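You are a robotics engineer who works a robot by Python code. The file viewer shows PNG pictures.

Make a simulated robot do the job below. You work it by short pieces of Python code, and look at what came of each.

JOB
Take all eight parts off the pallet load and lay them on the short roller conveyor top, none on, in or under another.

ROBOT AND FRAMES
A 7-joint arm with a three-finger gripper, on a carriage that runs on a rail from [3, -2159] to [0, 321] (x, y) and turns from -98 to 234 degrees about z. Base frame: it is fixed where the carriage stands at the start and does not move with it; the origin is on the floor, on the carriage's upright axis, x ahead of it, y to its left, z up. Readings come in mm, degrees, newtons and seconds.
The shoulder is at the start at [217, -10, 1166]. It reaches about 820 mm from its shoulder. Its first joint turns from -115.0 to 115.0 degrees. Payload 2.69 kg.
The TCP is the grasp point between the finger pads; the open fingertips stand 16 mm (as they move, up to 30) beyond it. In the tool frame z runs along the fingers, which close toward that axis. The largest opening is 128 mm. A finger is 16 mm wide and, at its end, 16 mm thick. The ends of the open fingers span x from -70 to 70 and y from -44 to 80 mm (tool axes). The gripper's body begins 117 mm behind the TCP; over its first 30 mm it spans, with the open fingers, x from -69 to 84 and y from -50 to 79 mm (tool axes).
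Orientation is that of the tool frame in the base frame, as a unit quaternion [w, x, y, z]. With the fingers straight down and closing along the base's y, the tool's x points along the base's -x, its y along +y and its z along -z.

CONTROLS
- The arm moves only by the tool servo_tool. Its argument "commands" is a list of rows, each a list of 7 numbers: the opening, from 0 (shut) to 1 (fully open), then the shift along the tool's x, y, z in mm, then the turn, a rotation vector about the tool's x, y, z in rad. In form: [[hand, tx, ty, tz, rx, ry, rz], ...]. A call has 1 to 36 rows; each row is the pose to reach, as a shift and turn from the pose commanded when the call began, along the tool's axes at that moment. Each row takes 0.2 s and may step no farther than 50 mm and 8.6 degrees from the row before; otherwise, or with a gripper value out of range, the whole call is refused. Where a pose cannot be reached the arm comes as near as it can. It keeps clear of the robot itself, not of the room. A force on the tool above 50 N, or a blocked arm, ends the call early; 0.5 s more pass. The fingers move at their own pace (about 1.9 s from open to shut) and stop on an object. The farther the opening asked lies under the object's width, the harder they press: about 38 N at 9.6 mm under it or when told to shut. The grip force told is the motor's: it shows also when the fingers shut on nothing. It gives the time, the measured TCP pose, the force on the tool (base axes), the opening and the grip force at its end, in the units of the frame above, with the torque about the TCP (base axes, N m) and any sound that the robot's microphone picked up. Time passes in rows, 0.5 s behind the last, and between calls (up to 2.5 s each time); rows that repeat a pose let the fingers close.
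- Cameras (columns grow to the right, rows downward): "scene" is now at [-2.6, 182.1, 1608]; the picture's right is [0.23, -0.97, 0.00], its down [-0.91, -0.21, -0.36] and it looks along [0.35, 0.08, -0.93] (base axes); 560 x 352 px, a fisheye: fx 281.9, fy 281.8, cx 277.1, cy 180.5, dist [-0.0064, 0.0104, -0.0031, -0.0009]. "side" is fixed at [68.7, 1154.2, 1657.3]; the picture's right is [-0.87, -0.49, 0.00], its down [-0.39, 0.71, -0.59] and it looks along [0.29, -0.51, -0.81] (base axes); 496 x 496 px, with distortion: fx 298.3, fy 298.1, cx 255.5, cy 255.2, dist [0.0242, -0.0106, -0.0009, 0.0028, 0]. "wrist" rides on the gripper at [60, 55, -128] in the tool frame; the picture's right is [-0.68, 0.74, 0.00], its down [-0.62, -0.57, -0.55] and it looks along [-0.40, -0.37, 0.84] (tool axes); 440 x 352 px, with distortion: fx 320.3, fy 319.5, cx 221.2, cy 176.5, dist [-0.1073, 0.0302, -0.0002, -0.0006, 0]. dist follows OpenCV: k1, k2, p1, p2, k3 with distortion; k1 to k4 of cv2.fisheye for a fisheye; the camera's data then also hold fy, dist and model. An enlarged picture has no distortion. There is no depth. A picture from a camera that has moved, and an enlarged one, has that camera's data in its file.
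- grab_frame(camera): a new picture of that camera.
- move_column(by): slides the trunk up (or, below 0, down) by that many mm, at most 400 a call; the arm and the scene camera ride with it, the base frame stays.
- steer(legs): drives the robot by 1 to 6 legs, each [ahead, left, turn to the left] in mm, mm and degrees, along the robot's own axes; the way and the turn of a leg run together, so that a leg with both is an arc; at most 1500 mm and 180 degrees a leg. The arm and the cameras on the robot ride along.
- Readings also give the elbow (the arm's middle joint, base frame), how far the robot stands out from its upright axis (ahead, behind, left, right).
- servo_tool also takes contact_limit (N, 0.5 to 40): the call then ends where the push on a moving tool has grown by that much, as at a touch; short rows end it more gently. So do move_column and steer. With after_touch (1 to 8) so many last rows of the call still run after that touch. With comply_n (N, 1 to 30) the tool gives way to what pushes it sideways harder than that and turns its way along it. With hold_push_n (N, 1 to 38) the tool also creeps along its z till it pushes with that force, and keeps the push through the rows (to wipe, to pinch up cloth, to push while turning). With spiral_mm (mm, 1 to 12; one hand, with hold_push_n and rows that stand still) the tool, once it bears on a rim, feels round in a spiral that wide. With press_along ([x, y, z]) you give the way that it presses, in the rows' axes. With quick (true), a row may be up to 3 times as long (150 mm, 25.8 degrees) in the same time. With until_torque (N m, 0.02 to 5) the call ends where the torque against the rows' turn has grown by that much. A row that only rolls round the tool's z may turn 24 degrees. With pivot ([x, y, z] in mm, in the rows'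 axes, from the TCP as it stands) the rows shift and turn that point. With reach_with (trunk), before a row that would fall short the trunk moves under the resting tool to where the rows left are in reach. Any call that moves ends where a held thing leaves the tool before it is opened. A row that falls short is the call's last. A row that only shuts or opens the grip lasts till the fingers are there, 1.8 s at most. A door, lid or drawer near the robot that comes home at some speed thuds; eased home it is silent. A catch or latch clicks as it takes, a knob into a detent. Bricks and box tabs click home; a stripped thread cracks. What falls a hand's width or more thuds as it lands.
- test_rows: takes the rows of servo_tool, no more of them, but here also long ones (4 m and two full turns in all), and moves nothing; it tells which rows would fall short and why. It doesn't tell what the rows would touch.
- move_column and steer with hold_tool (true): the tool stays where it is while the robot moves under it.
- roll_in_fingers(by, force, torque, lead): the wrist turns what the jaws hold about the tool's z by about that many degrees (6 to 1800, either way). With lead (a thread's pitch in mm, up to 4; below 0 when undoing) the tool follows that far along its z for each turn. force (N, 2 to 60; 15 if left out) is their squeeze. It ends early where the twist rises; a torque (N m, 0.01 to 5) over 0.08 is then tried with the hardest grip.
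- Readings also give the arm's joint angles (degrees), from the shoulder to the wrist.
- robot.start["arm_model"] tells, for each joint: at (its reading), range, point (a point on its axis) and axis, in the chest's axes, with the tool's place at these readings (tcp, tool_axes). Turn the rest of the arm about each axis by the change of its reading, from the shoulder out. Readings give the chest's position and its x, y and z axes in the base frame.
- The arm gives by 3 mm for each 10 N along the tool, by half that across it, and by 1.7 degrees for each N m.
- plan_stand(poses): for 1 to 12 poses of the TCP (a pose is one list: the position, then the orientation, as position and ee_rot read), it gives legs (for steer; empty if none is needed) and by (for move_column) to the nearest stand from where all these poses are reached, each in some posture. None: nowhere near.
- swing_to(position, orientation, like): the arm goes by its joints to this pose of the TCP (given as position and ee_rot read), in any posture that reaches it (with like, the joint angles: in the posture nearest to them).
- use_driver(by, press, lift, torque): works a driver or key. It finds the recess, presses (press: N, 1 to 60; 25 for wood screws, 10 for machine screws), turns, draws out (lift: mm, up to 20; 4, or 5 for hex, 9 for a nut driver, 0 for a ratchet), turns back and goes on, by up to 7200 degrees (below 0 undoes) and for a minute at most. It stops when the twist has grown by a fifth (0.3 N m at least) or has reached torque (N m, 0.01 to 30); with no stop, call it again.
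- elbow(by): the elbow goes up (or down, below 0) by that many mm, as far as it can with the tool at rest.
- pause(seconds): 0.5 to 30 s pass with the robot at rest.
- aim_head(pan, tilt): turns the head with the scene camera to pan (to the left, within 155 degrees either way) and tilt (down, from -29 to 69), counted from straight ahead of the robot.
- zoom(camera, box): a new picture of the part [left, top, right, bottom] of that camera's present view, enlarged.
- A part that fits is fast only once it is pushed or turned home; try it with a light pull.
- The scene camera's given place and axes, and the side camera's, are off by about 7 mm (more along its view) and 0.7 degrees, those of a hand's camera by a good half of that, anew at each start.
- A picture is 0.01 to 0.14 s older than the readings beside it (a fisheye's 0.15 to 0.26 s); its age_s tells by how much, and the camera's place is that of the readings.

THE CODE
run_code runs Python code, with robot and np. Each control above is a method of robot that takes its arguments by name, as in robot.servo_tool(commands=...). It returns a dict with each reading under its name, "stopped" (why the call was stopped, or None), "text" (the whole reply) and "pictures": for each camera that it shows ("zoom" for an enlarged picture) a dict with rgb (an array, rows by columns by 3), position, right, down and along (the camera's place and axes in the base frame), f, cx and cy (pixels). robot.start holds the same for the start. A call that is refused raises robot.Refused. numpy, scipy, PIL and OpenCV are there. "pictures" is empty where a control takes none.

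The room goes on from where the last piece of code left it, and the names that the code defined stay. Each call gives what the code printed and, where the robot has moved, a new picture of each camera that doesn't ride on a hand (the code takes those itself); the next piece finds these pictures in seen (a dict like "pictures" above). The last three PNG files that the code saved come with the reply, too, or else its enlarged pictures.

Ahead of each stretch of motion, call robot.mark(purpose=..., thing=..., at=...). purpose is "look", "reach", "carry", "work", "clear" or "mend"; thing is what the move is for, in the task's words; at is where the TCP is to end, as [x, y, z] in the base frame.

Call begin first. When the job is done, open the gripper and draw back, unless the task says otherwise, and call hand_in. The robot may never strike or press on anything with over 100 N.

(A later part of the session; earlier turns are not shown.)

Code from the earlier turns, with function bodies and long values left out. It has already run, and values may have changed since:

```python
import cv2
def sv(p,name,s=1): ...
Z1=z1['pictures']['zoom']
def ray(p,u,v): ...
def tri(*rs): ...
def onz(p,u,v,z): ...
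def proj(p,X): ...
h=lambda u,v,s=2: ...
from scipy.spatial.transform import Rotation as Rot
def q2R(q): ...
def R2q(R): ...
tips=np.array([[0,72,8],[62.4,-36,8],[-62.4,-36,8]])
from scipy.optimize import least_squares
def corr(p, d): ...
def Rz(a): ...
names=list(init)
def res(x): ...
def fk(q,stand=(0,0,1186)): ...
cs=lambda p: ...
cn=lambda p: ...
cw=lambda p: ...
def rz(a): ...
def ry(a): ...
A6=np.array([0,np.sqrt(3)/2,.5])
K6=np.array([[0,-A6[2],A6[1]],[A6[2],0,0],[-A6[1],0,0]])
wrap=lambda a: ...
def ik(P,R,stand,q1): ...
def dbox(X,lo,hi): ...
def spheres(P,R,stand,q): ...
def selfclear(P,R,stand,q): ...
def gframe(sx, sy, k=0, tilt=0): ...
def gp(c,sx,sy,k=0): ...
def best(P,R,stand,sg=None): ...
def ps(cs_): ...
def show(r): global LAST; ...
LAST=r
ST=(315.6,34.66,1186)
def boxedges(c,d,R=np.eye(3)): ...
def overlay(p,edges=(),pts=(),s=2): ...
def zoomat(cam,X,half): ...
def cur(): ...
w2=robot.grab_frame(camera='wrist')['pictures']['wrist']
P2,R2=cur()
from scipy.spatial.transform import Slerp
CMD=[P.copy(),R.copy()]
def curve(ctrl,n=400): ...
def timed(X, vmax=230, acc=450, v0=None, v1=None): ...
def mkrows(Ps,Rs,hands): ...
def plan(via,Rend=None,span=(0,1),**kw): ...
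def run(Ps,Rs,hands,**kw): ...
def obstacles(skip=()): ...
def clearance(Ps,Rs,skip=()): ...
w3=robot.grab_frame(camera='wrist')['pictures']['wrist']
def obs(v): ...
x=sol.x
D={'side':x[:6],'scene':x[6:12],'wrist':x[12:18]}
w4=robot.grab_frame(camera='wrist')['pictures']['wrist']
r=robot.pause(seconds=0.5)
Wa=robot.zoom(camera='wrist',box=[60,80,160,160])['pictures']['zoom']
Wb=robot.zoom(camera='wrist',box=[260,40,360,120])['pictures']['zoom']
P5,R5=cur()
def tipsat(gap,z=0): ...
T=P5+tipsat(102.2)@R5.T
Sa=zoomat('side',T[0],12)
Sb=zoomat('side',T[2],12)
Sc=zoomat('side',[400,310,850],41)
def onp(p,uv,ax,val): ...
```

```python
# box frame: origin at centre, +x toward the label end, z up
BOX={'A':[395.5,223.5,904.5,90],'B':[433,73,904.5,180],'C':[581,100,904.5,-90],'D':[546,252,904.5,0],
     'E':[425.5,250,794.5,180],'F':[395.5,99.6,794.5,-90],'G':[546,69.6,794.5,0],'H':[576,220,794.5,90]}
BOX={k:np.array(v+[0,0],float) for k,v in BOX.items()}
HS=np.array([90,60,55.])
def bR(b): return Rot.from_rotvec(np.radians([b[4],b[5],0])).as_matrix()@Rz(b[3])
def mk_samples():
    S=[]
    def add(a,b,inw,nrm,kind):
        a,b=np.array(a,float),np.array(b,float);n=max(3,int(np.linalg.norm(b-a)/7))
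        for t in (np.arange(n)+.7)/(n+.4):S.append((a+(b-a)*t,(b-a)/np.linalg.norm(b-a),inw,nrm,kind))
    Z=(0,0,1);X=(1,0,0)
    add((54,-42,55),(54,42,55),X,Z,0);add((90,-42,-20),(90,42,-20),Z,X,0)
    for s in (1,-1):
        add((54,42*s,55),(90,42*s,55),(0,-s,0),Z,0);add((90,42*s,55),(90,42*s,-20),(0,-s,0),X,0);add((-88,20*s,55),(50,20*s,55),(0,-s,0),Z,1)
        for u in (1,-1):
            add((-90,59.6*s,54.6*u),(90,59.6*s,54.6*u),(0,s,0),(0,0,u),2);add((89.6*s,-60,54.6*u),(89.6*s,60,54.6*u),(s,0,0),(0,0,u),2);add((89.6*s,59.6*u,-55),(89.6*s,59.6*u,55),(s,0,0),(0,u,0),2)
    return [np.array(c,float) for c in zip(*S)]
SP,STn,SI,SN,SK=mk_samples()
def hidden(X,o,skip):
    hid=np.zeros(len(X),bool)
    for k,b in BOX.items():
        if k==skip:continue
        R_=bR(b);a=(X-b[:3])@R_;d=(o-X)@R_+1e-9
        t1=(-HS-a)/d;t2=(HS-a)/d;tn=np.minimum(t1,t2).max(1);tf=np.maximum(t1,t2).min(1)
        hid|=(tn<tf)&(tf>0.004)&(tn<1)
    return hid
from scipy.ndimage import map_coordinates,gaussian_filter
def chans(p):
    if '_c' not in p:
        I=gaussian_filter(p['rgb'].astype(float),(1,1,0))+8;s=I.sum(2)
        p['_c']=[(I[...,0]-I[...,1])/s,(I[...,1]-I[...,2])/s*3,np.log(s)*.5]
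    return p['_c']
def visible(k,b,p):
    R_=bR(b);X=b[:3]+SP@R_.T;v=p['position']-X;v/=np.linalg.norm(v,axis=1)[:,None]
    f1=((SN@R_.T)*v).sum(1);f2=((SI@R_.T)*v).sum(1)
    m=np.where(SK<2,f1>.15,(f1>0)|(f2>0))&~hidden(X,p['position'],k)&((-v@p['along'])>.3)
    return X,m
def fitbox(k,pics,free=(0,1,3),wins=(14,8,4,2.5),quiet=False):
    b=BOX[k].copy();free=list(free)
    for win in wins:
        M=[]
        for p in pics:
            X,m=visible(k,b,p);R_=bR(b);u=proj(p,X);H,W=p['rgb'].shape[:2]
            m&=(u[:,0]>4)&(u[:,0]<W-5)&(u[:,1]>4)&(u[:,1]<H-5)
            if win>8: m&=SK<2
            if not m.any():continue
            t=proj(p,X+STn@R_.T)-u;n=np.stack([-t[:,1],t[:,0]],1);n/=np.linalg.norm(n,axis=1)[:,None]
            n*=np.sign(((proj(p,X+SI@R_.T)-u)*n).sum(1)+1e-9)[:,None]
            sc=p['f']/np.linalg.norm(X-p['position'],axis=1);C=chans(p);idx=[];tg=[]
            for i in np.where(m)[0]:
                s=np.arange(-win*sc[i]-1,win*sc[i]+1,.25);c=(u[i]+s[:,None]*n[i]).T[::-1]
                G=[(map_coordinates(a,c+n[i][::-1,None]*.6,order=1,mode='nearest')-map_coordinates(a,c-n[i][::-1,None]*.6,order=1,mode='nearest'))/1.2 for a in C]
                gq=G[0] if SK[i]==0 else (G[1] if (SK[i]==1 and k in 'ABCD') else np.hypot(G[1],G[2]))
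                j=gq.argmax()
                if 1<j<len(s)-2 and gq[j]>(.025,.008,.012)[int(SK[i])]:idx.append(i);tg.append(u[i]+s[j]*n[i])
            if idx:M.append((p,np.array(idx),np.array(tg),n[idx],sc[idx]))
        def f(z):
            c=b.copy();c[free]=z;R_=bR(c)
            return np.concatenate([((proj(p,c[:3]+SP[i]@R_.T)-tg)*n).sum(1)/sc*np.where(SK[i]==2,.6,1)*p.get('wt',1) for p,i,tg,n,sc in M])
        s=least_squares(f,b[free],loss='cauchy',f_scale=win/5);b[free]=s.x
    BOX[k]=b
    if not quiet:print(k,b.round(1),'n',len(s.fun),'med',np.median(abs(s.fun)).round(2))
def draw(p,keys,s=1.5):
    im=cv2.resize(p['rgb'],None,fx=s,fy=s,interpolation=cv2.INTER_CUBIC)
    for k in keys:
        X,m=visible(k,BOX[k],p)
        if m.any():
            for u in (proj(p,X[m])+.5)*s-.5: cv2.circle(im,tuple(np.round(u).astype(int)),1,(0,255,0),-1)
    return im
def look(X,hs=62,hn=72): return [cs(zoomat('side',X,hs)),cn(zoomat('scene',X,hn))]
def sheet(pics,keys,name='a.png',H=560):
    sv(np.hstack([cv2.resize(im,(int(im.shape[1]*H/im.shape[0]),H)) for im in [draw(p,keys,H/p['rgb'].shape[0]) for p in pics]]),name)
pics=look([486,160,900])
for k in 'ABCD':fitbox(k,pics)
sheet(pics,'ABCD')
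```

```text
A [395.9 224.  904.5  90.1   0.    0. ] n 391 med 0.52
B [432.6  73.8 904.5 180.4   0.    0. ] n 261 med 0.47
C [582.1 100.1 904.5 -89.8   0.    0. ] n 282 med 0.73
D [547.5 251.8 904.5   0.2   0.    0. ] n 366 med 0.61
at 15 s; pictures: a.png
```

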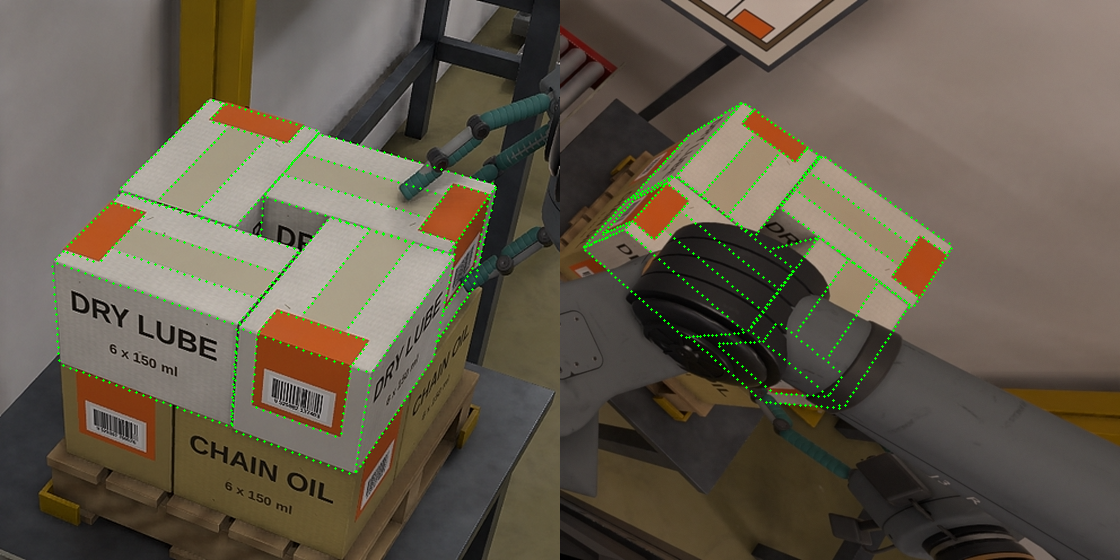

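```python
CORN=np.array([[90,60],[-90,60],[-90,-60],[90,-60.]])
def sim(keys,path,rad=17,mu=.45,muf=.55,v=120,B0=None):
    S=np.array([[*(B0 or BOX)[k][:2],np.radians((B0 or BOX)[k][3])] for k in keys]);Vv=np.zeros_like(S);n=len(keys)
    m=.6e-3;I=m*3900;Wt=6;dt=1e-3;kk=25;cc=.06
    s=np.r_[0,np.cumsum(np.linalg.norm(np.diff(path,axis=0),axis=1))];ss=np.arange(0,s[-1]+10,v*dt)
    PP=np.stack([np.interp(ss,s,path[:,i]) for i in (0,1)],1);PV=np.gradient(PP,dt,axis=0)
    cx=lambda a:a[...,0]+1j*a[...,1]
    cz=cx(CORN);own=np.r_[np.repeat(range(n),4),-1];rr=np.r_[np.zeros(4*n),rad];mm=np.r_[np.full(4*n,mu),muf]
    for p,pv in zip(cx(PP),cx(PV)):
        c=cx(S);e=np.exp(1j*S[:,2]);vv=cx(Vv);om=Vv[:,2];r=e[:,None]*cz
        vc=vv[:,None]+1j*om[:,None]*r*.85;f=-mu*Wt/4*vc/np.maximum(abs(vc),8);F=f.sum(1);T=(np.conj(r*.85)*f).imag.sum(1)
        X=np.r_[(c[:,None]+r).ravel(),p];XV=np.r_[(vv[:,None]+1j*om[:,None]*r).ravel(),pv]
        L=(X[:,None]-c)/e;dx=abs(L.real)-90;dy=abs(L.imag)-60
        nn=np.where(dx>dy,np.sign(L.real)+0j,1j*np.sign(L.imag));d=np.maximum(dx,dy)
        both=(dx>0)&(dy>0);q=dx*np.sign(L.real)+1j*dy*np.sign(L.imag);d=np.where(both,abs(q),d);nn=np.where(both,q/(abs(q)+1e-9),nn)*e
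        pen=rr[:,None]-d;act=(pen>0)&(own[:,None]!=np.arange(n))
        rv=(XV[:,None]-vv-1j*om*(X[:,None]-c))/nn;N=np.where(act,np.maximum(0,kk*pen-cc*rv.real),0)
        g=nn*(N-1j*np.clip(rv.imag*.08,-mm[:,None]*N,mm[:,None]*N))
        F-=g.sum(0);T-=(np.conj(X[:,None]-c)*g).imag.sum(0);gs=g.sum(1)[:-1].reshape(n,4);F+=gs.sum(1);T+=(np.conj(r)*gs).imag.sum(1)
        Vv+=dt*np.stack([F.real/m,F.imag/m,T/I],1);S+=dt*Vv
    return {k:np.array([S[i,0],S[i,1],BOX[k][2],np.degrees(S[i,2]),0,0]) for i,k in enumerate(keys)}
def corners(b): return b[:2]+CORN@Rz(b[3])[:2,:2].T
def topview(B,paths=(),sup=150,sc=1.0,c=(486,160),size=460):
    im=np.full((size,size,3),255,np.uint8);T=lambda X:np.round(np.stack([size/2-(X[:,1]-c[1])*sc,size/2-(X[:,0]-c[0])*sc],1)).astype(np.int32)
    cv2.fillPoly(im,[T(np.array([485.7,159.8])+np.sign(CORN)*sup)],(225,210,170))
    for k,b in B.items():
        cv2.polylines(im,[T(corners(b))],True,(0,0,0),1);cv2.putText(im,k,tuple(T(b[None,:2])[0].tolist()),0,.6,(200,0,0),1)
    for p in paths:cv2.polylines(im,[T(p)],False,(0,0,255),1)
    return im
c0=np.array([489,163.]);ims=[]
def spiral(c,a0,turn,rmax,ramp=.35):
    t=np.linspace(0,1,200);a=np.radians(a0+turn*t);return c+(rmax*np.sin(np.minimum(1,t/ramp)*np.pi/2))[:,None]*np.stack([np.cos(a),np.sin(a)],1)
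for path in (spiral(c0,0,-450,52,.25),spiral(c0,180,450,52,.25)):
    B=sim('ABCD',path);ims.append(topview(B,[path]));print({k:b[[0,1,3]].round() for k,b in B.items()})
    if len(ims)==1:Bsim=B
sv(np.hstack(ims),'a.png')
def pinch(b,ci,hand,e=17,psi=53,sb=10,stp=10,ztip=15,top=210,back=0,out=0,dz=0):
    # hand=+1: corner on the left of the box as seen along the fingers
    Rb=bR(b);c=CORN[ci];a=np.degrees(np.arctan2(*np.sign(c)[::-1]));n0=a-135*hand   # heading square onto the near face
    f=np.array([np.cos(np.radians(n0)),np.sin(np.radians(n0)),0]);l=hand*np.cross([0,0,1],f)
    hz=f*np.cos(np.radians(psi))+l*np.sin(np.radians(psi));er=np.radians(e);Z=np.array([0,0,1.])
    z=hz*np.cos(er)-Z*np.sin(er)
    nb=np.cross(z,l);nb*=-np.sign(nb[2])/np.linalg.norm(nb);nt=np.cross(z,f);nt*=np.sign(nt[2])/np.linalg.norm(nt)
    pb=np.r_[c,-55]-sb*l+8*nb;pt=np.r_[c,55]+stp*f+8*nt
    u=pt-pb;u-=z*(u@z);dist=np.linalg.norm(u);u/=dist;sd=hand*np.cross(u,z)
    P=pb+u*dist/2+sd*(36+out)+z*(ztip-16-back)
    td=u*np.cos(np.radians(30))-sd*.5
    R=np.stack([td,np.cross(z,td),z],1)@Rz(-top)
    pinch.dist=dist
    return b[:3]+Rb@P+[0,0,dz],Rb@R
for k,b in Bsim.items():
    for ci in range(4):
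        cc=corners(b)[ci]
        if abs(cc-[485.7,159.8]).max()<165:continue
        for hand in (1,-1):
            P,R=pinch(b,ci,hand);s,q=best(P,R,ST,1)
            if s>0:print(k,ci,cc.round(),hand,'hd',round(np.degrees(np.arctan2(R[1,2],R[0,2]))),int(s),q.round())
print(pinch.dist)
```

```text
{'A': array([369., 292., 103.]), 'B': array([416.,  47., 168.]), 'C': array([613.,  37., -78.]), 'D': array([621., 280.,  13.])}
{'A': array([369., 220.,  78.]), 'B': array([426.,  43., 170.]), 'C': array([612.,  98., -96.]), 'D': array([548., 285.,  -7.])}
A 0 [290. 366.] -1 hd -130 15 [  60.  -77.   80.   83. -144. -108.  -26.]
A 3 [407. 394.] 1 hd -24 20 [ -90.  112.   78.  126.   71. -114.   53.]
A 3 [407. 394.] -1 hd 140 41 [  40.    6.   85.   67. -111. -121.   -7.]
B 0 [316.   7.] -1 hd -65 13 [  10.  119.   81.  134.   18. -130.  -31.]
B 1 [492. -31.] -1 hd 25 45 [ 80.  30.  84.  71. -78. -94.  -8.]
C 1 [653. 137.] 1 hd -25 45 [-20.  89.  78.  94.  12. -77.  25.]
C 3 [573. -64.] -1 hd -41 49 [ 20.  78.  77.  98.   0. -81. -36.]
D 0 [694. 359.] 1 hd -24 59 [-40.  76.  80.  87.  45. -71.  15.]
D 3 [722. 242.] -1 hd 50 20 [ 70.  -5.  93.  45. -70. -85.   7.]
124.59856650711107
at 15 s; pictures: a.png
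```

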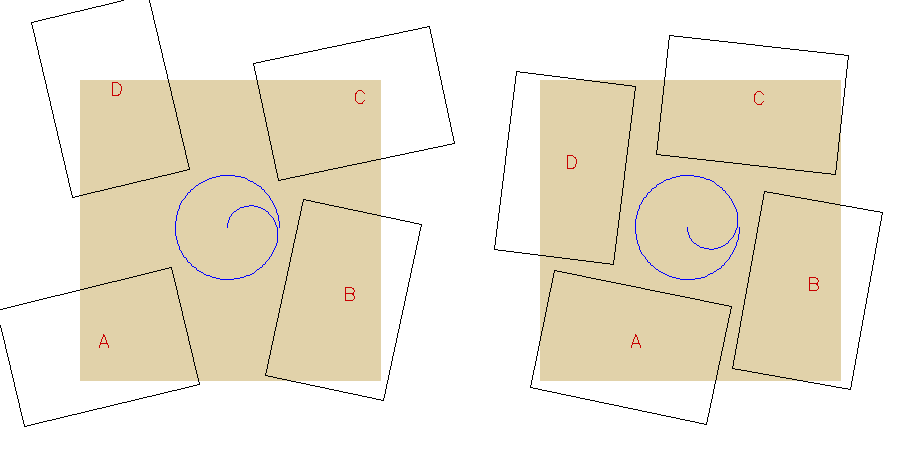

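```python
GS=[(np.array([t[0],t[1],z]),rr) for t in tips for z,rr in ((12,8),(4,8),(-4,8),(-12,8),(-20,8),(-28,8),(-36,9),(-45,9),(-55,9),(-70,10))]+[(np.array([t[0]*1.08,t[1]*1.08,z]),11) for t in tips for z in (-26,-70)]+[(np.array([t[0]*.72,t[1]*.72,-94]),11) for t in tips]+[(np.array([0,0,-145.]),56),(np.array([-55,0,-150.]),26),(np.array([62,57,-138.]),20),(np.array([0,0,-220.]),45),(np.array([0,0,-280.]),55)]
GX=np.array([g[0] for g in GS]);GR=np.array([g[1] for g in GS])
FIX=dict(pallet=((320,-6,665),(651,325,740)),table=((256,-110,0),(777,430,666)),conv=((256,469,0),(776,1229,741)),plateR=((256,467,700),(776,473,759)),plateL=((256,1225,700),(776,1231,759)),sign=((820,285,0),(1000,812,1200)),wall=((960,-2000,0),(1100,2000,2500)),blue=((340,1280,0),(1000,2000,860)))
def sdist(X,b):
    L=abs((X-b[:3])@bR(b))-HS;return np.linalg.norm(np.maximum(L,0),axis=-1)+np.minimum(L.max(-1),0)
def clearance(Ps,Rs,skip=(),B=None,lim=25,held=None):
    X=np.concatenate([p+GX@R_.T for p,R_ in zip(Ps,Rs)]);r=np.tile(GR,len(Ps))
    if held is not None:
        Y=np.concatenate([p+held@R_.T for p,R_ in zip(Ps,Rs)]);X=np.r_[X,Y];r=np.r_[r,np.zeros(len(Y))]
    out={k:(dbox(X,*v)-r).min() for k,v in FIX.items()}
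    out.update({k:(sdist(X,b)-r).min() for k,b in (B or BOX).items()})
    return {k:round(float(d),1) for k,d in out.items() if d<lim and k not in skip}
def cands(B,keys,stands,sup=165,tops=(210,)):
    for k in keys:
        b=B[k]
        for ci in range(4):
            cc=corners(b)[ci]
            if abs(cc-[485.7,159.8]).max()<sup:continue
            for hand in (1,-1):
                P,R=pinch(b,ci,hand);o=[best(P,R,s,1) for s in stands]
                if max(s for s,q in o)>15:print(k,ci,cc.round(),hand,'hd',round(np.degrees(np.arctan2(R[1,2],R[0,2]))),[int(max(s,-9)) for s,q in o],max(o,key=lambda a:a[0])[1].round().astype(int),clearance([P],[R],(k,),B,12))
Bs={**BOX,**sim('ABCD',spiral(c0,180,450,48,.25),rad=21)}
print({k:Bs[k][[0,1,3]].round() for k in 'ABCD'})
cands(Bs,'ABCD',[ST,(ST[0],ST[1],1100),(ST[0],ST[1],1330),(200,ST[1],1186)])
```

```text
{'A': array([369., 220.,  78.]), 'B': array([426.,  43., 170.]), 'C': array([611.,  97., -97.]), 'D': array([548., 285.,  -8.])}
A 1 [292. 145.] 1 hd 131 [30, 30, -9, 28] [  90  -11   68   84 -131 -126   48] {'B': -70.0, 'F': -2.3}
B 1 [505. -31.] -1 hd 27 [38, 47, -9, 60] [ 50  62  80  86 -80 -92 -20] {}
C 0 [659.   1.] -1 hd 30 [-9, 24, -9, 51] [ 70  12  82  77 -61 -83 -16] {'G': 8.4}
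C 1 [681. 179.] 1 hd -44 [58, 55, 46, 59] [-20  52  79  87  72 -76  12] {'D': -70.0, 'H': -2.3}
D 0 [646. 331.] 1 hd -45 [58, 54, 44, 59] [-10  14  80  87 105 -83  11] {}
D 1 [468. 357.] 1 hd 45 [27, 21, 47, 11] [ 20  88 107  97 -88 -75  -1] {'A': -70.0, 'E': -2.3}
at 15 s; pictures: none, as the robot has not moved
```

```python
def oval(c,a0,turn,r0,bumps,ramp=.22):
    t=np.linspace(0,1,240);a=a0+turn*t;r=np.full_like(t,r0)
    for ang,amp in bumps:r=r+amp*np.exp(-(((a-ang+180)%360-180)/40)**2)
    a=np.radians(a);return c+(r*np.sin(np.minimum(1,t/ramp)*np.pi/2))[:,None]*np.stack([np.cos(a),np.sin(a)],1)
path=oval(c0,120,375,45,[(220,26),(40,19),(300,6)])
ims=[]
for mu,rad in ((.3,18),(.5,21),(.8,21)):
    Bs={**BOX,**sim('ABCD',path,rad=rad,mu=mu)};ims.append(topview({k:Bs[k] for k in 'ABCD'},[path],sc=.7,size=330))
    print({k:Bs[k][[0,1,3]].round() for k in 'ABCD'})
    for k,ci,hand,sk in (('D',0,1,'D'),('C',1,1,'DC'),('B',1,-1,'BCD'),('A',1,1,'ABCD')):
        P,R=pinch(Bs[k],ci,hand,psi=56);print(' ',k,int(best(P,R,ST,1)[0]),clearance([P],[R],sk,Bs,15),end='')
    print()
sv(np.hstack(ims),'a.png')
for lean in (0,4,7):
  RV=gframe(1,1,-1,tilt=-(54.736-lean))
  print(lean,[ik(np.array(p,float),RV,ST,q1)[1].round().astype(int)[4:].tolist() for p in ((489,163,1020),(489,163,915),(440,120,915),(470,210,915)) for q1 in (20,)])
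```

```text
{'A': array([368., 233.,  78.]), 'B': array([433.,  28., 179.]), 'C': array([612.,  98., -98.]), 'D': array([543., 290.,  -8.])}
  D 60 {}  C 59 {'H': -2.3}  B 25 {}  A 28 {'F': -2.3}
{'A': array([366., 233.,  77.]), 'B': array([434.,  25., 180.]), 'C': array([615.,  98., -99.]), 'D': array([544., 293.,  -9.])}
  D 60 {}  C 57 {'H': -2.3}  B 21 {}  A 27 {'F': -2.3}
{'A': array([365., 232.,  77.]), 'B': array([435.,  24., 181.]), 'C': array([615., 100., -99.]), 'D': array([545., 293.,  -8.])}
  D 60 {}  C 57 {'H': -2.3}  B 19 {}  A 27 {'F': -2.3}
0 [[-164, -58, 82], [-171, -36, 76], [-171, -34, 65], [-173, -27, 78]]
4 [[-159, -58, 76], [-163, -35, 66], [-163, -35, 56], [-163, -26, 65]]
7 [[-155, -58, 71], [-157, -35, 58], [-157, -37, 49], [-155, -26, 54]]
at 15 s; pictures: a.png
```

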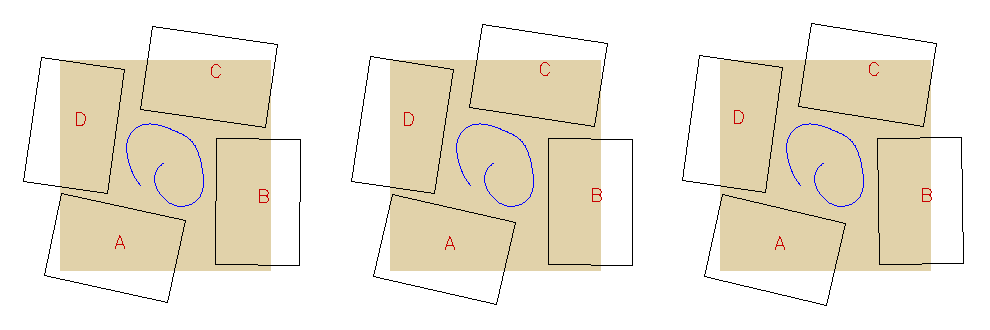

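```python
ctrl=[c0,(440,160),(420,122),(522,112),(553,196),(470,205)]
path=curve(ctrl,240);ims=[]
for mu,rad in ((.3,18),(.5,20),(.8,22)):
    Bs={**BOX,**sim('ABCD',path,rad=rad,mu=mu)};ims.append(topview({k:Bs[k] for k in 'ABCD'},[path],sc=.7,size=330))
    print({k:Bs[k][[0,1,3]].round() for k in 'ABCD'})
    for k,ci,hand,sk in (('D',0,1,'D'),('C',1,1,'DC'),('B',1,-1,'BD'),('A',1,1,'ABCD')):
        P,R=pinch(Bs[k],ci,hand,psi=56,top=90 if hand>0 else 210);s,q=best(P,R,ST,1);print(' ',k,int(s),int(q[6]),clearance([P],[R],sk,Bs,15),end='')
    print()
sv(np.hstack(ims),'a.png')
```

```text
{'A': array([371., 232.,  76.]), 'B': array([432.,  40., 178.]), 'C': array([609.,  97., -98.]), 'D': array([542., 273.,  -9.])}
  D 60 131 {'H': -0.5}  C 60 134 {'H': -2.2}  B 33 1 {'C': 3.6}  A 28 163 {'F': -2.2}
{'A': array([370., 231.,  76.]), 'B': array([432.,  38., 179.]), 'C': array([611.,  97., -98.]), 'D': array([543., 275.,  -9.])}
  D 60 131 {'H': 1.0}  C 59 133 {'H': -2.2}  B 31 2 {'C': 5.7}  A 28 163 {'F': -2.2}
{'A': array([368., 230.,  75.]), 'B': array([432.,  35., 179.]), 'C': array([614.,  99., -98.]), 'D': array([544., 278.,  -8.])}
  D 60 131 {'H': 5.2}  C 59 133 {'H': -2.2}  B 29 3 {'C': 9.4}  A 27 162 {'F': -2.2}
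at 15 s; pictures: a.png
```

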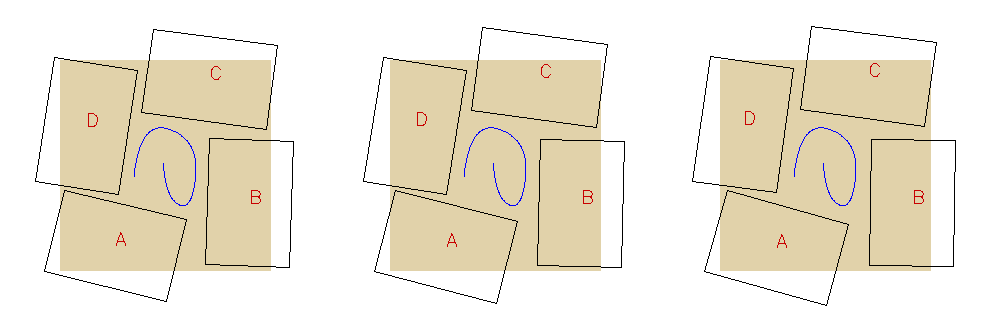

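```python
RV=gframe(1,1,-1,tilt=-(54.736-7))
above=np.array([489,163,1005.])
Ps,Rs=plan([CMD[0]+[-25,-25,60],(400,75,1060),(489,163,1060),above],RV,span=(.15,.85),vmax=140)
n=len(Ps);hands=np.clip(np.linspace(1.25,-.35,n),0,.8)
print(n,hands,[clearance([p],[R_],lim=15) for p,R_ in zip(Ps[:7],Rs)],robot.test_rows(commands=mkrows(Ps,Rs,hands))['text'])
def run(Ps,Rs,hands,**kw):
    global LAST
    r=robot.servo_tool(commands=mkrows(Ps,Rs,hands),**kw);LAST=r
    if r['stopped']: print('STOP',r['stopped']);CMD[:]=cur()
    else: CMD[:]=[np.array(Ps[-1]),np.array(Rs[-1])]
    extra=[l for l in r['text'].split('\n') if l.split(':')[0] not in robot.start and not l.startswith('joints allow')]
    Pm,Rm=cur();print('t',r['t'],'P',r['position'],'off',(Pm-CMD[0]).round(1),np.degrees(Rot.from_matrix(Rm@CMD[1].T).as_rotvec()).round(1),'F',r['force'],'T',r['wrist_torque'],'gap',r['finger_gap'],r['gripper_force'],'q',np.round(r['joint angles']).astype(int),'cz',round(r['chest position'][2]),*extra)
    return r
robot.mark(purpose='mend',thing='top layer of the pallet load',at=above.tolist())
r=run(Ps,Rs,hands)
sv(zoomat('side',above-[0,0,20],35),'a.png')
```

```text
13 [0.8  0.8  0.8  0.8  0.72 0.58 0.45 0.32 0.18 0.05 0.   0.   0.  ] [{'B': 13.5}, {}, {}, {}, {}, {}, {}] every row is in reach
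t 17.7 P [487.9, 163.4, 1006.1] off [-1.1  0.4  1.1] [-0.   0.1 -0.1] F [0.2, 0.1, 0.4] T [0.0, -0.01, -0.04] gap 2.4 37.3 q [  26   50   27  108 -156  -52   70] cz 1184
at 18 s; pictures: scene, side, a.png
```

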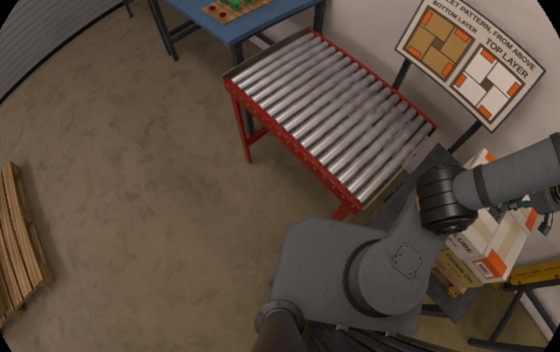

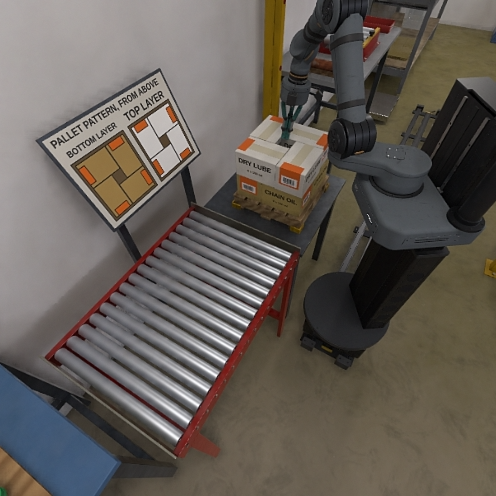

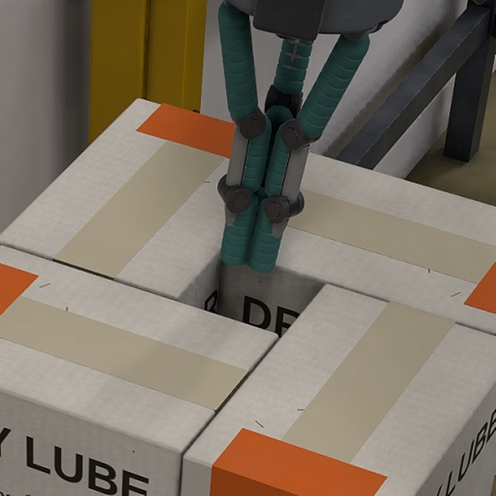

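```python
zz=918
full=[CMD[0],(490,164,zz+25),(490,164,zz),(465,162,zz),(436,158,zz),(421,124,zz),(524,114,zz),(558,210,zz),(482,214,zz)]
X=curve(full,800);cut=int(np.argmax((X[:,0]>500)&(X[:,1]<140)))
Ps,_=timed(X[:cut+1],vmax=85);Pb,_=timed(X[cut:],vmax=85)
print(len(Ps),len(Pb),robot.test_rows(commands=mkrows(np.r_[Ps,Pb],[RV]*99,0.))['text'])
robot.mark(purpose='work',thing='top layer parts, pushed apart so that their corners overhang',at=Pb[-1].tolist())
r=run(Ps,[RV]*len(Ps),0.)
B0={k:v.copy() for k,v in BOX.items()}
BOX.update(sim('ABCD',X[:cut+1,:2]-[1,1],rad=20,B0=B0));print({k:BOX[k][[0,1,3]].round() for k in 'ABCD'})
pics=look([486,160,900],70,80)
for k in 'ABCD':fitbox(k,pics[:1])
sheet(pics[:1],'ABCD')
```

```text
16 11 every row is in reach
t 21.2 P [502.0, 119.8, 918.4] off [ 1.7 -1.   0.4] [-0.   0.2  0. ] F [-0.4, 0.2, 0.0] T [-0.02, 0.03, -0.02] gap 2.4 38.0 q [  28   51   44  102 -157  -40   61] cz 1186
{'A': array([368., 233.,  76.]), 'B': array([433.,  38., 179.]), 'C': array([584.,  99., -89.]), 'D': array([547., 252.,   0.])}
A [362.2 225.1 904.5  76.8   0.    0. ] n 248 med 0.17
B [429.3  36.1 904.5 176.6   0.    0. ] n 144 med 0.32
C [583.5  97.5 904.5 -90.    0.    0. ] n 125 med 0.3
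D [548.  250.  904.5   0.2   0.    0. ] n 212 med 0.23
at 21 s; pictures: scene, side, a.png
```

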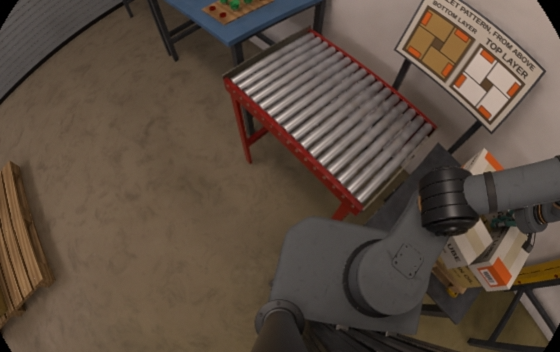

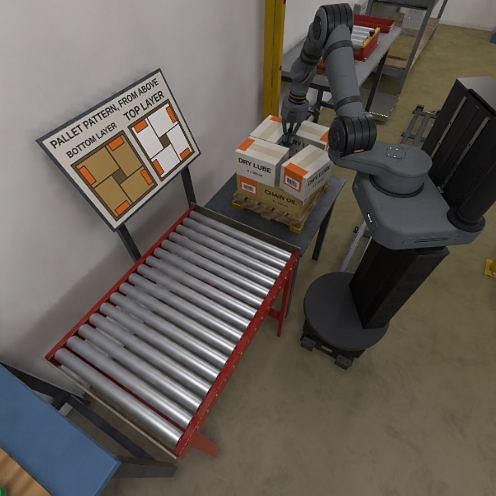

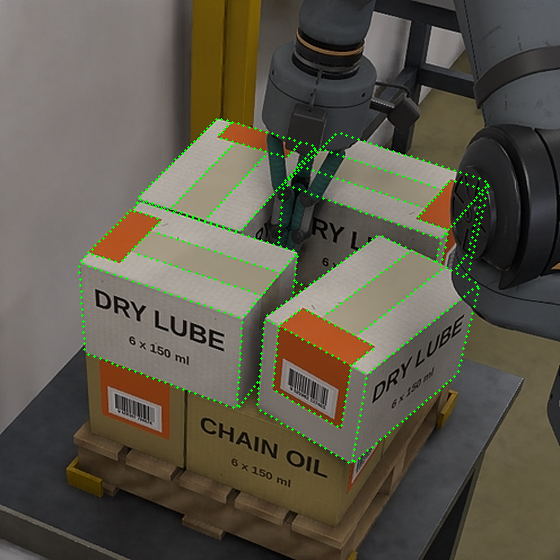

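```python
r=run(Pb,[RV]*len(Pb),0.)
BOX.update(sim('ABCD',X[cut:,:2]-[1,1],rad=20));print({k:BOX[k][[0,1,3]].round() for k in 'ABCD'})
pics=look([486,160,900],70,80)
for k in 'ABCD':fitbox(k,pics[:1])
for k in 'EH':fitbox(k,pics[:1],wins=(4,2.5))
sheet(pics[:1],'ABCD')
def fkfast(q,stand):
    t=np.radians(q);R=rz(np.radians(stand[1]));p=np.array([0,stand[0],stand[2]])+R@[60,0,0];pts=[p];ax=[-R[:,2]]
    R=R@rz(-t[0]);p=p+R@[157,0,0];pts+=[p,p];R=R@rz(-t[1]);ax+=[-R[:,2],R[:,1]]
    R=R@ry(t[2]);p=p+R@[35.15,0,287.2];pts.append(p);ax.append(R[:,1])
    R=R@ry(t[3]);p=p+R@[-35.15,0,233.1];pts+=[p,p,p];ax.append(R[:,2]);R=R@rz(t[4]);ax.append(R@A6)
    R=R@(np.eye(3)+np.sin(t[5])*K6+(1-np.cos(t[5]))*K6@K6);ax.append(R[:,2]);R=R@rz(t[6]);P=p+280*R[:,2]
    ax=np.array(ax);return P,R,np.vstack([np.cross(ax,P-np.array(pts)).T/1000,ax.T*.3])
def stand(): return (LAST['chest position'][1],np.degrees(np.arctan2(LAST['chest axes'][0][1],LAST['chest axes'][0][0])),LAST['chest position'][2])
def track(Ps,Rs,q=None,st=None):
    q=np.array(LAST['joint angles'] if q is None else q,float);st=st or stand();Q=[]
    for p,R_ in zip(Ps,Rs):
        for it in range(25):
            a,b,J=fkfast(q,st);e=np.r_[(p-a)/1000,.3*Rot.from_matrix(R_@b.T).as_rotvec()]
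            if np.linalg.norm(e)<2e-4:break
            d=J.T@np.linalg.solve(J@J.T+1e-4*np.eye(6),e);q=q+np.degrees(d*min(1,.06/abs(d).max()))
        Q.append(np.r_[q,selfclear(p,R_,st,q),np.linalg.norm(e)*1000])
    return np.array(Q)
def summ(Q): return f"min {Q.min(0).round().astype(int)} max {Q.max(0).round().astype(int)} step {abs(np.diff(Q[:,:7],axis=0)).max(0).round().astype(int)} end {Q[-1,:7].round().astype(int)}"
for k,ci,hand,sk in (('D',0,1,'D'),('C',1,1,'DC'),('B',1,-1,'BD'),('A',1,1,'ABCD')):
    P,R=pinch(BOX[k],ci,hand,psi=56,top=90 if hand>0 else 210);s,q=best(P,R,ST,1);print(' ',k,P,int(s),q.round(),clearance([P],[R],sk,lim=15))
```

```text
t 23.8 P [481.8, 215.5, 919.4] off [-0.2  1.5  1.4] [ 0. -0.  0.] F [-0.6, 0.1, 0.2] T [0.02, -0.02, -0.01] gap 2.4 37.6 q [  18   55   37  119 -156  -28   58] cz 1186
{'A': array([362., 225.,  77.]), 'B': array([429.,  36., 177.]), 'C': array([611.,  94., -99.]), 'D': array([544., 285.,  -9.])}
A [362.1 225.7 904.5  76.9   0.    0. ] n 241 med 0.15
B [428.9  36.4 904.5 176.5   0.    0. ] n 109 med 0.29
C [ 607.4  101.3  904.5 -100.     0.     0. ] n 132 med 0.28
D [538.9 284.4 904.5 -10.3   0.    0. ] n 198 med 0.24
E [425.3 250.2 794.5 179.6   0.    0. ] n 85 med 0.22
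H [578.  220.6 794.5  90.4   0.    0. ] n 63 med 0.26
  D [665.19 344.84 903.47] 59 [-40.  70.  80.  85.  75. -75. 130.] {'H': 6.6}
  C [709.18 197.04 903.47] 58 [-20.  69.  80.  83.  53. -69. 132.] {'H': -2.2}
  B [537.29 -52.36 903.47] 35 [ 90.  12.  87.  61. -77. -96.  -1.] {}
  A [255.29 135.59 903.47] 27 [ 100.  -26.   84.   71. -131. -121.  166.] {'F': -2.2}
at 24 s; pictures: scene, side, a.png
```

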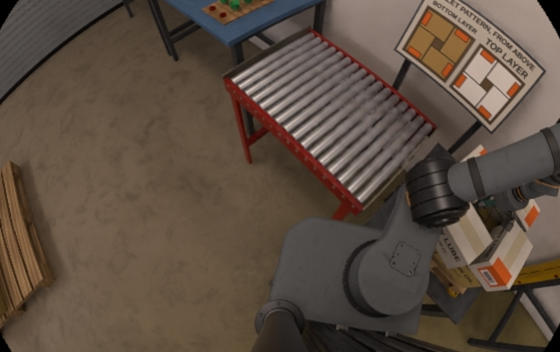

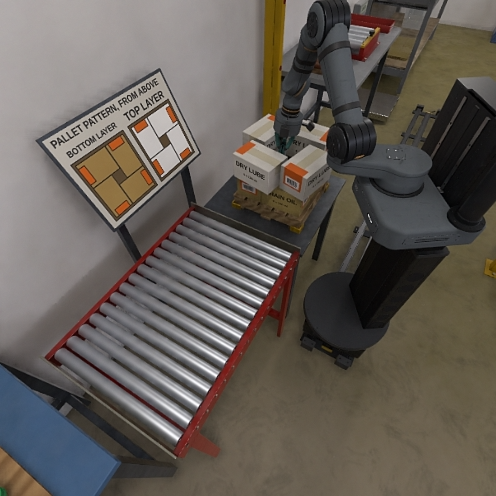

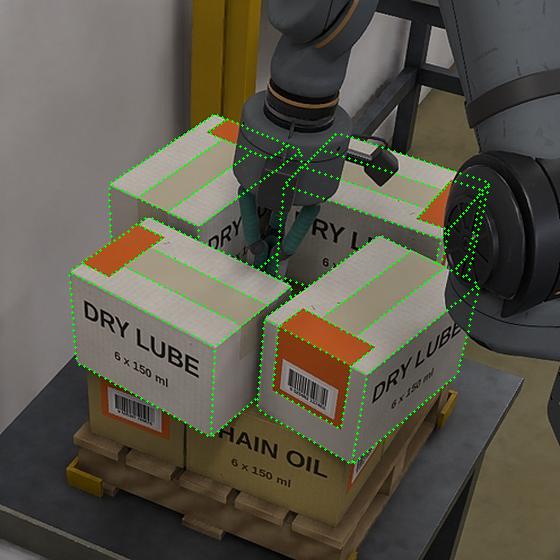

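```python
def qat(P,R,q1=None,st=None):
    st=st or stand()
    return best(P,R,st,1)[1] if q1 is None else ik(P,R,st,q1)[1]
def retime(Pd,Rd,vmax=220,wmax=36,acc=450,v0=None,v1=None):
    Rr=Rot.from_matrix(Rd);da=np.degrees((Rr[:-1].inv()*Rr[1:]).magnitude());dp=np.linalg.norm(np.diff(Pd,axis=0),axis=1)
    ds=np.maximum(np.maximum(dp,da*vmax/wmax),1e-6);s=np.r_[0,np.cumsum(ds)];sp=np.r_[0,np.cumsum(dp)]
    T=np.diff(Pd,axis=0)/ds[:,None];kap=np.r_[0,np.linalg.norm(np.diff(T,axis=0),axis=1)/ds[1:],0]
    v=np.minimum(vmax,np.sqrt(acc/np.maximum(kap,1e-9)))
    if v0:v=np.where(sp<v0[0],np.minimum(v,v0[1]),v)
    if v1:v=np.where(sp>sp[-1]-v1[0],np.minimum(v,v1[1]),v)
    v[0]=v[-1]=0
    for i in range(1,len(v)):v[i]=min(v[i],np.sqrt(v[i-1]**2+2*acc*ds[i-1]))
    for i in range(len(v)-2,-1,-1):v[i]=min(v[i],np.sqrt(v[i+1]**2+2*acc*ds[i]))
    t=np.r_[0,np.cumsum(2*ds/(v[1:]+v[:-1]))];n=int(np.ceil(t[-1]/.2));tt=np.minimum(np.linspace(0,t[-1],n+1)[1:],t[-1])
    return np.stack([np.interp(tt,t,Pd[:,i]) for i in range(3)],1),Slerp(t,Rr)(tt).as_matrix()
def eul(R):  # heading, pitch down, roll
    a,b,c=Rot.from_matrix(R).as_euler('ZYZ',degrees=True);return np.array([a,b-90,c])
def Re(E):E=np.array(E,float);return Rot.from_euler('ZYZ',E+[0,90,0],degrees=True).as_matrix()
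def pose6(P,R):return np.r_[P,eul(R)]
def plan6(keys,start=None,**kw):
    K=np.array([pose6(*(start or CMD))]+[np.array(k,float) for k in keys]);Y=curve(K,600)
    return retime(Y[:,:3],Re(Y[:,3:]),**kw)
gD=dict(ci=0,hand=1,psi=55,top=90,sb=9,stp=9,ztip=14)
preD=pose6(*pinch(BOX['D'],e=22,out=22,**gD));print(pose6(*CMD),preD,pinch.dist)
c=pose6(*CMD)
Ps,Rs=plan6([np.r_[484,205,1030,c[3:]],(570,290,1075,35,50,-10),(660,420,1050,0,24,50),np.r_[preD[:3]+[15,45,10],preD[3:]],preD])
hands=np.clip((np.arange(len(Ps))-4)/9,0,1)
print(len(Ps),summ(track(Ps,Rs)),clearance(Ps[6:],Rs[6:]),Ps[:7,2],robot.test_rows(commands=mkrows(Ps,Rs,hands))['text'])
```

```text
[482. 214. 918.  45.  83. -30.] [685.09 357.55 901.77 -45.28  22.   121.86] 121.54226982541464
Traceback (most recent call last):
  File "code35", line 28, in <module>
    print(len(Ps),summ(track(Ps,Rs)),clearance(Ps[6:],Rs[6:]),Ps[:7,2],robot.test_rows(commands=mkrows(Ps,Rs,hands))['text'])
                                                                       ~~~~~~~~~~~~~~~^^^^^^^^^^^^^^^^^^^^^^^^^^^^^^
Refused: the rows must be a list of 1 to 36 entries
at 24 s; pictures: none, as the robot has not moved
```

```python
gD['top']=210
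preD=pose6(*pinch(BOX['D'],e=22,out=22,**gD));print(preD)
for v1,v2 in [((560,280,1075,25,55,-35),(650,420,1050,-15,28,-15)),((560,280,1075,15,55,-45),(640,420,1040,-30,28,-20))]:
    Ps,Rs=plan6([np.r_[484,205,1035,c[3:]],v1,v2,np.r_[preD[:3]+[15,45,10],preD[3:]],preD])
    hands=np.clip((np.arange(len(Ps))-4)/9,0,1)
    print(len(Ps),summ(track(Ps,Rs)),clearance(Ps[6:],Rs[6:]),Ps[:7].round(),robot.test_rows(commands=mkrows(Ps,Rs,hands))['text'])
```

```text
[685.09 357.55 901.77 -45.28  22.     1.86]
24 min [ -45   52   14   80 -156  -66   -8  130    0] max [ 22  86  78 132  81 -30  69 144   0] step [10  6  7  8 19  9  9] end [-37  66  78  81  79 -66   0] {'D': 11.6} [[ 482.  213.  927.]
 [ 484.  212.  952.]
 [ 489.  214.  993.]
 [ 499.  221. 1028.]
 [ 513.  234. 1048.]
 [ 530.  250. 1059.]
 [ 545.  267. 1064.]] every row is in reach
24 min [ -49   52   13   75 -156  -64  -28  130    0] max [ 21  94  79 132  83 -23  69 144   0] step [13  8  8  8 24  9 12] end [-42  71  79  76  80 -63  -4] {'D': 11.6} [[ 482.  213.  927.]
 [ 484.  212.  952.]
 [ 489.  214.  993.]
 [ 499.  222. 1028.]
 [ 513.  234. 1048.]
 [ 529.  250. 1058.]
 [ 543.  266. 1063.]] every row is in reach
at 24 s; pictures: scene, side
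```

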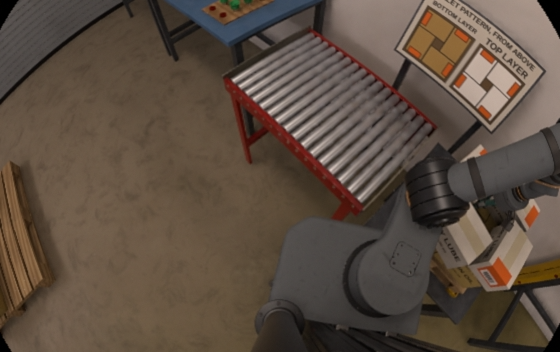

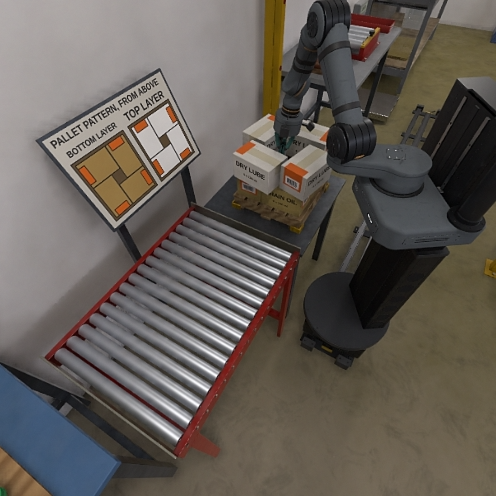

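```python
Ps,Rs=plan6([np.r_[484,205,1035,c[3:]],(560,280,1075,25,55,-35),(650,420,1050,-15,28,-15),np.r_[preD[:3]+[15,45,10],preD[3:]],preD])
hands=np.clip((np.arange(len(Ps))-4)/9,0,1)
print([min(clearance([p],[R_],lim=200).values()) for p,R_ in zip(Ps[6:],Rs[6:])])
robot.mark(purpose='reach',thing='left part of the top layer',at=preD[:3].tolist())
r=run(Ps,Rs,hands)
def wrist(): return cw(robot.grab_frame(camera='wrist')['pictures']['wrist'])
wp=wrist();pics=look(BOX['D'][:3]+[50,30,0],45,55)
b0=BOX['D'].copy()
for pp,fr in (([pics[0]],(0,1,3)),([pics[1]],(0,1,3)),([wp],(0,1,2,3)),([wp]+pics,(0,1,2,3))):
    BOX['D']=b0.copy();fitbox('D',pp,free=fr,wins=(6,4,2))
sheet([wp,pics[0]],'D')
```

```text
[66.9, 67.7, 67.8, 65.8, 61.6, 56.4, 50.0, 41.8, 32.3, 27.1, 29.3, 37.8, 44.5, 47.4, 45.9, 37.2, 16.5, 11.6]
t 29.1 P [684.7, 357.2, 901.2] off [-0.4 -0.3 -0.6] [ 0.3 -0.  -0. ] F [-1.2, 0.2, 0.4] T [0.01, -0.04, -0.03] gap 127.6 0.0 q [-37  66  78  81  79 -65   0] cz 1185
D [538.1 284.7 904.5 -10.3   0.    0. ] n 110 med 0.27
D [538.  286.2 904.5 -10.3   0.    0. ] n 210 med 0.47
D [604.5 235.5 902.7  39.    0.    0. ] n 49 med 0.27
D [536.7 286.6 905.9 -10.4   0.    0. ] n 339 med 0.43
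at 29 s; pictures: scene, side, a.png
```

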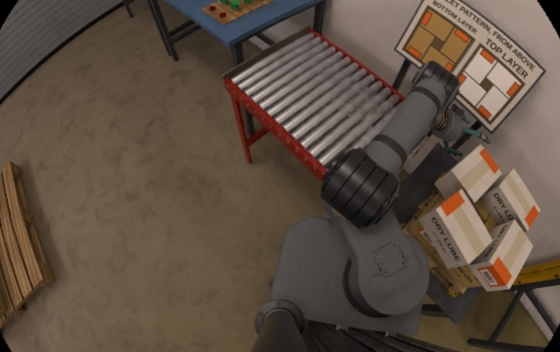

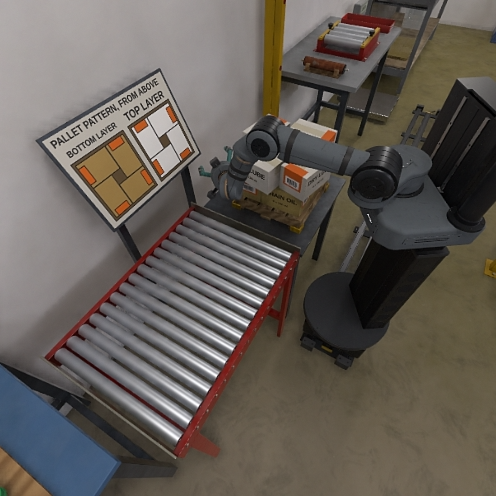

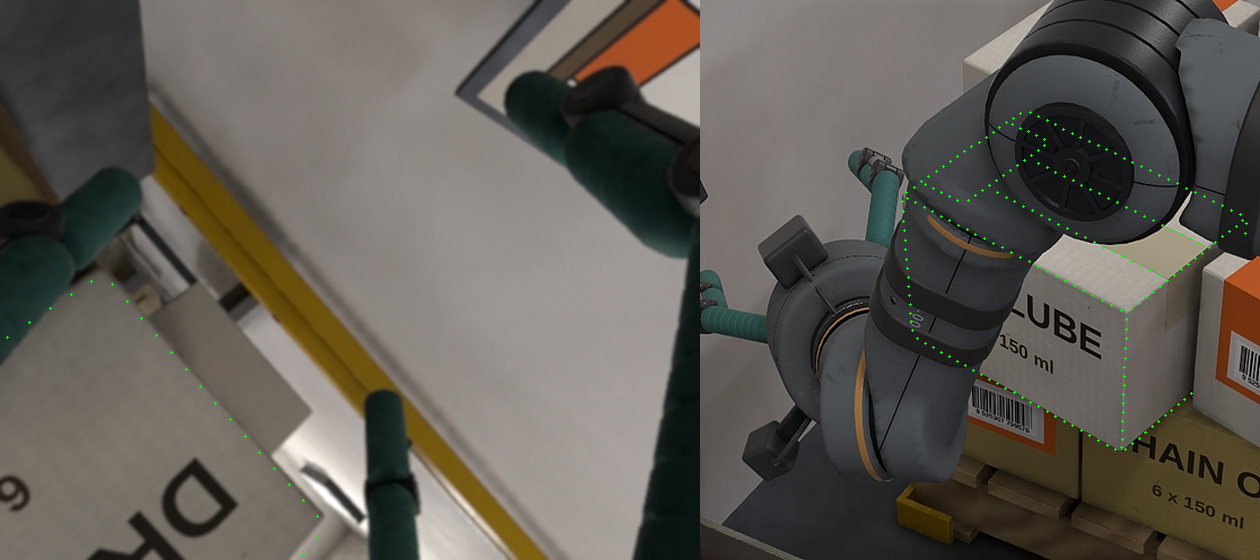

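```python
def fingerlines(p,P,R,gap):
    out=[]
    for t in tipsat(gap):
        c=P+R@t;v=c-p['position'];n=np.cross(R[:,2],v);n/=np.linalg.norm(n)
        for z in range(-36,1,6):out+=[c+z*R[:,2]+8*n,c+z*R[:,2]-8*n]
        out+=[c+8*(np.cos(a)*R[:,0]+np.sin(a)*R[:,1]) for a in np.linspace(0,6.28,14)]
    return np.array(out)
def wzoom(box=(10,90,290,345)): return cw(robot.zoom(camera='wrist',box=list(box))['pictures']['zoom'])
def wdraw(p,k,s=1.5):
    im=draw(p,k,s)
    for u in (proj(p,fingerlines(p,*cur(),LAST['finger_gap']))+.5)*s-.5:
        if abs(u).max()<4000:cv2.circle(im,tuple(np.round(u).astype(int)),1,(255,0,255),-1)
    return im
za=wzoom((10,90,150,202));zb=wzoom((150,235,290,347))
BOX['D']=np.array([537.8,285.8,905,-10.3,0,0])
sv(np.hstack([wdraw(za,'D'),wdraw(zb,'D')]),'a.png')
b0=BOX['D'].copy();fitbox('D',[za,zb,wp],free=(0,2),wins=(4,2,1.5));BOX['D']=b0
```

```text
D [538.5 285.8 903.6 -10.3   0.    0. ] n 34 med 0.17
at 29 s; pictures: a.png
```

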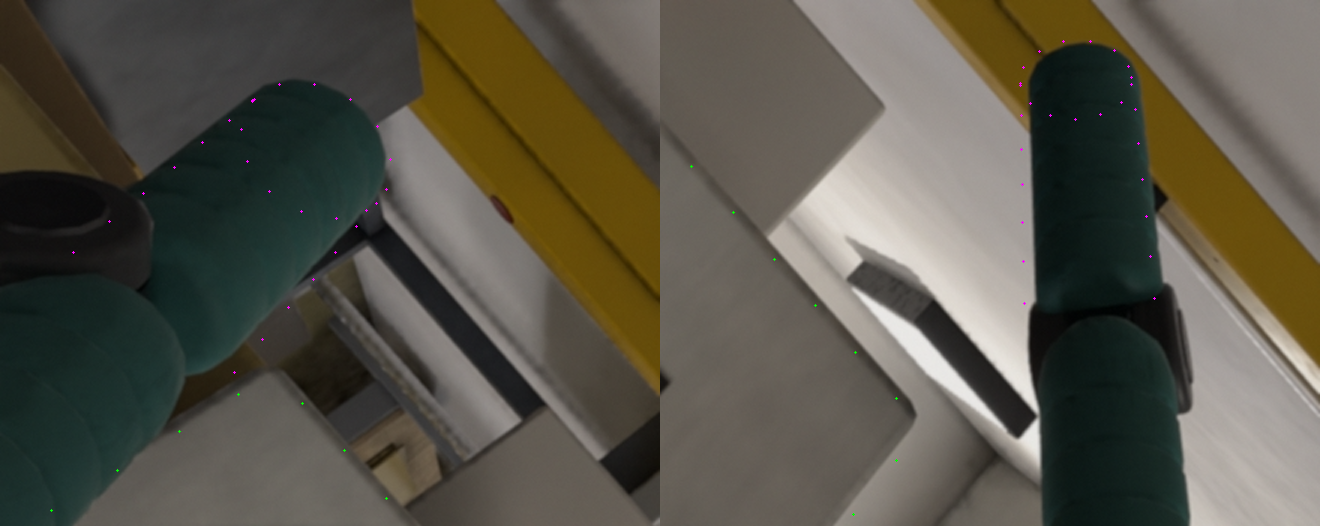

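```python
p=cw(w2);I=gaussian_filter(w2['rgb'][...,0].astype(float),.6);EP=[]
for ti,t in enumerate(tipsat(127.8)):
    c_=P2+R2@t;n=np.cross(R2[:,2],c_-p['position']);n/=np.linalg.norm(n)
    for sg in (1,-1):
        for z in range(-22 if ti else -14,-3,3):
            X_=c_+z*R2[:,2]+8*sg*n;u=proj(p,X_)[0];d=proj(p,X_+sg*n)[0]-u;s=np.arange(-3,3,.05)
            pr=map_coordinates(I,(u+s[:,None]*d).T[::-1],order=1);j=np.argmax(pr>(pr[:8].mean()+pr[-8:].mean())/2)
            if pr[-8:].mean()-pr[:8].mean()>50:EP.append((ti,sg,u+s[j]*d))
def fres(dw,rad):
    p=corr(w2,dw);o=[]
    for ti,sg,uv in EP:
        c_=P2+R2@tipsat(127.8)[ti];o_,d=ray(p,*uv);n=np.cross(R2[:,2],d);n/=np.linalg.norm(n);o.append(sg*(o_-c_)@n-rad)
    return np.array(o)
print(len(EP),fres(D['wrist'],8).round(1))
ix=lambda n:18+names.index(n)
sol=least_squares(lambda y:np.r_[res(y[:-1]),y[ix('cr')],(y[ix('lh')]-109.8)/.2,fres(y[12:18],y[-1])/.3],np.r_[x,8])
x=sol.x[:-1];D={'side':x[:6],'scene':x[6:12],'wrist':x[12:18]};V=dict(zip(names,x[18:]))
print(D,sol.x[-1],fres(D['wrist'],sol.x[-1]).round(1));print({n:round(float(V[n]),1) for n in names[:13]},V['cb'])
za=wzoom((10,90,150,202));zb=wzoom((150,235,290,347));wp=wrist()
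fitbox('D',[za,zb,wp],free=(0,2),wins=(4,2,1.5))
pics=look(BOX['D'][:3],45,55)
for p in pics:p['wt']=.3
fitbox('D',[za,zb,wp]+pics,free=(0,1,2,3),wins=(4,2,1.5))
```

```text
36 [-0.6 -0.5 -0.4 -0.3  0.4  0.3  0.2  0.1  0.6  0.5  0.5  0.4  0.3  0.3  0.2 -1.2 -1.2 -1.1 -1.1 -1.  -0.9 -0.9 -0.1 -0.  -0.1  0.  -0.1  0.  -0.  -0.7 -0.7
 -0.7 -0.8 -0.8 -0.9 -0.9]
{'side': array([ 2.84,  1.52, -8.83,  0.16, -0.27, -0.15]), 'scene': array([ 1.12, -6.49,  4.81,  0.6 , -0.97, -0.45]), 'wrist': array([ 3.15,  0.34, -1.29,  0.08, -0.06, -0.23])} 7.668513670883119 [-0.   0.1  0.2  0.3  0.3  0.2  0.2  0.1  0.2  0.1  0.1  0.  -0.1 -0.1 -0.2 -0.1 -0.1 -0.1 -0.   0.   0.1  0.2 -0.2 -0.1 -0.1 -0.  -0.1 -0.  -0.1  0.  -0.
 -0.1 -0.1 -0.2 -0.2 -0.2]
{'lx': 485.6, 'ly': 159.9, 'lz': 959.7, 'la': -0.0, 'ls': 300.4, 'lw': 120.4, 'lh': 109.7, 'cx': 516.0, 'cy': 849.1, 'cz': 758.5, 'ca': -0.0, 'cw': 518.3, 'cl': 758.9} 34.526509744427976
D [538.6 285.8 904.3 -10.3   0.    0. ] n 34 med 0.15
D [538.3 286.3 904.7 -10.3   0.    0. ] n 335 med 0.16
at 29 s; pictures: 108_zoom.png, 111_zoom.png, 113_zoom.png
```

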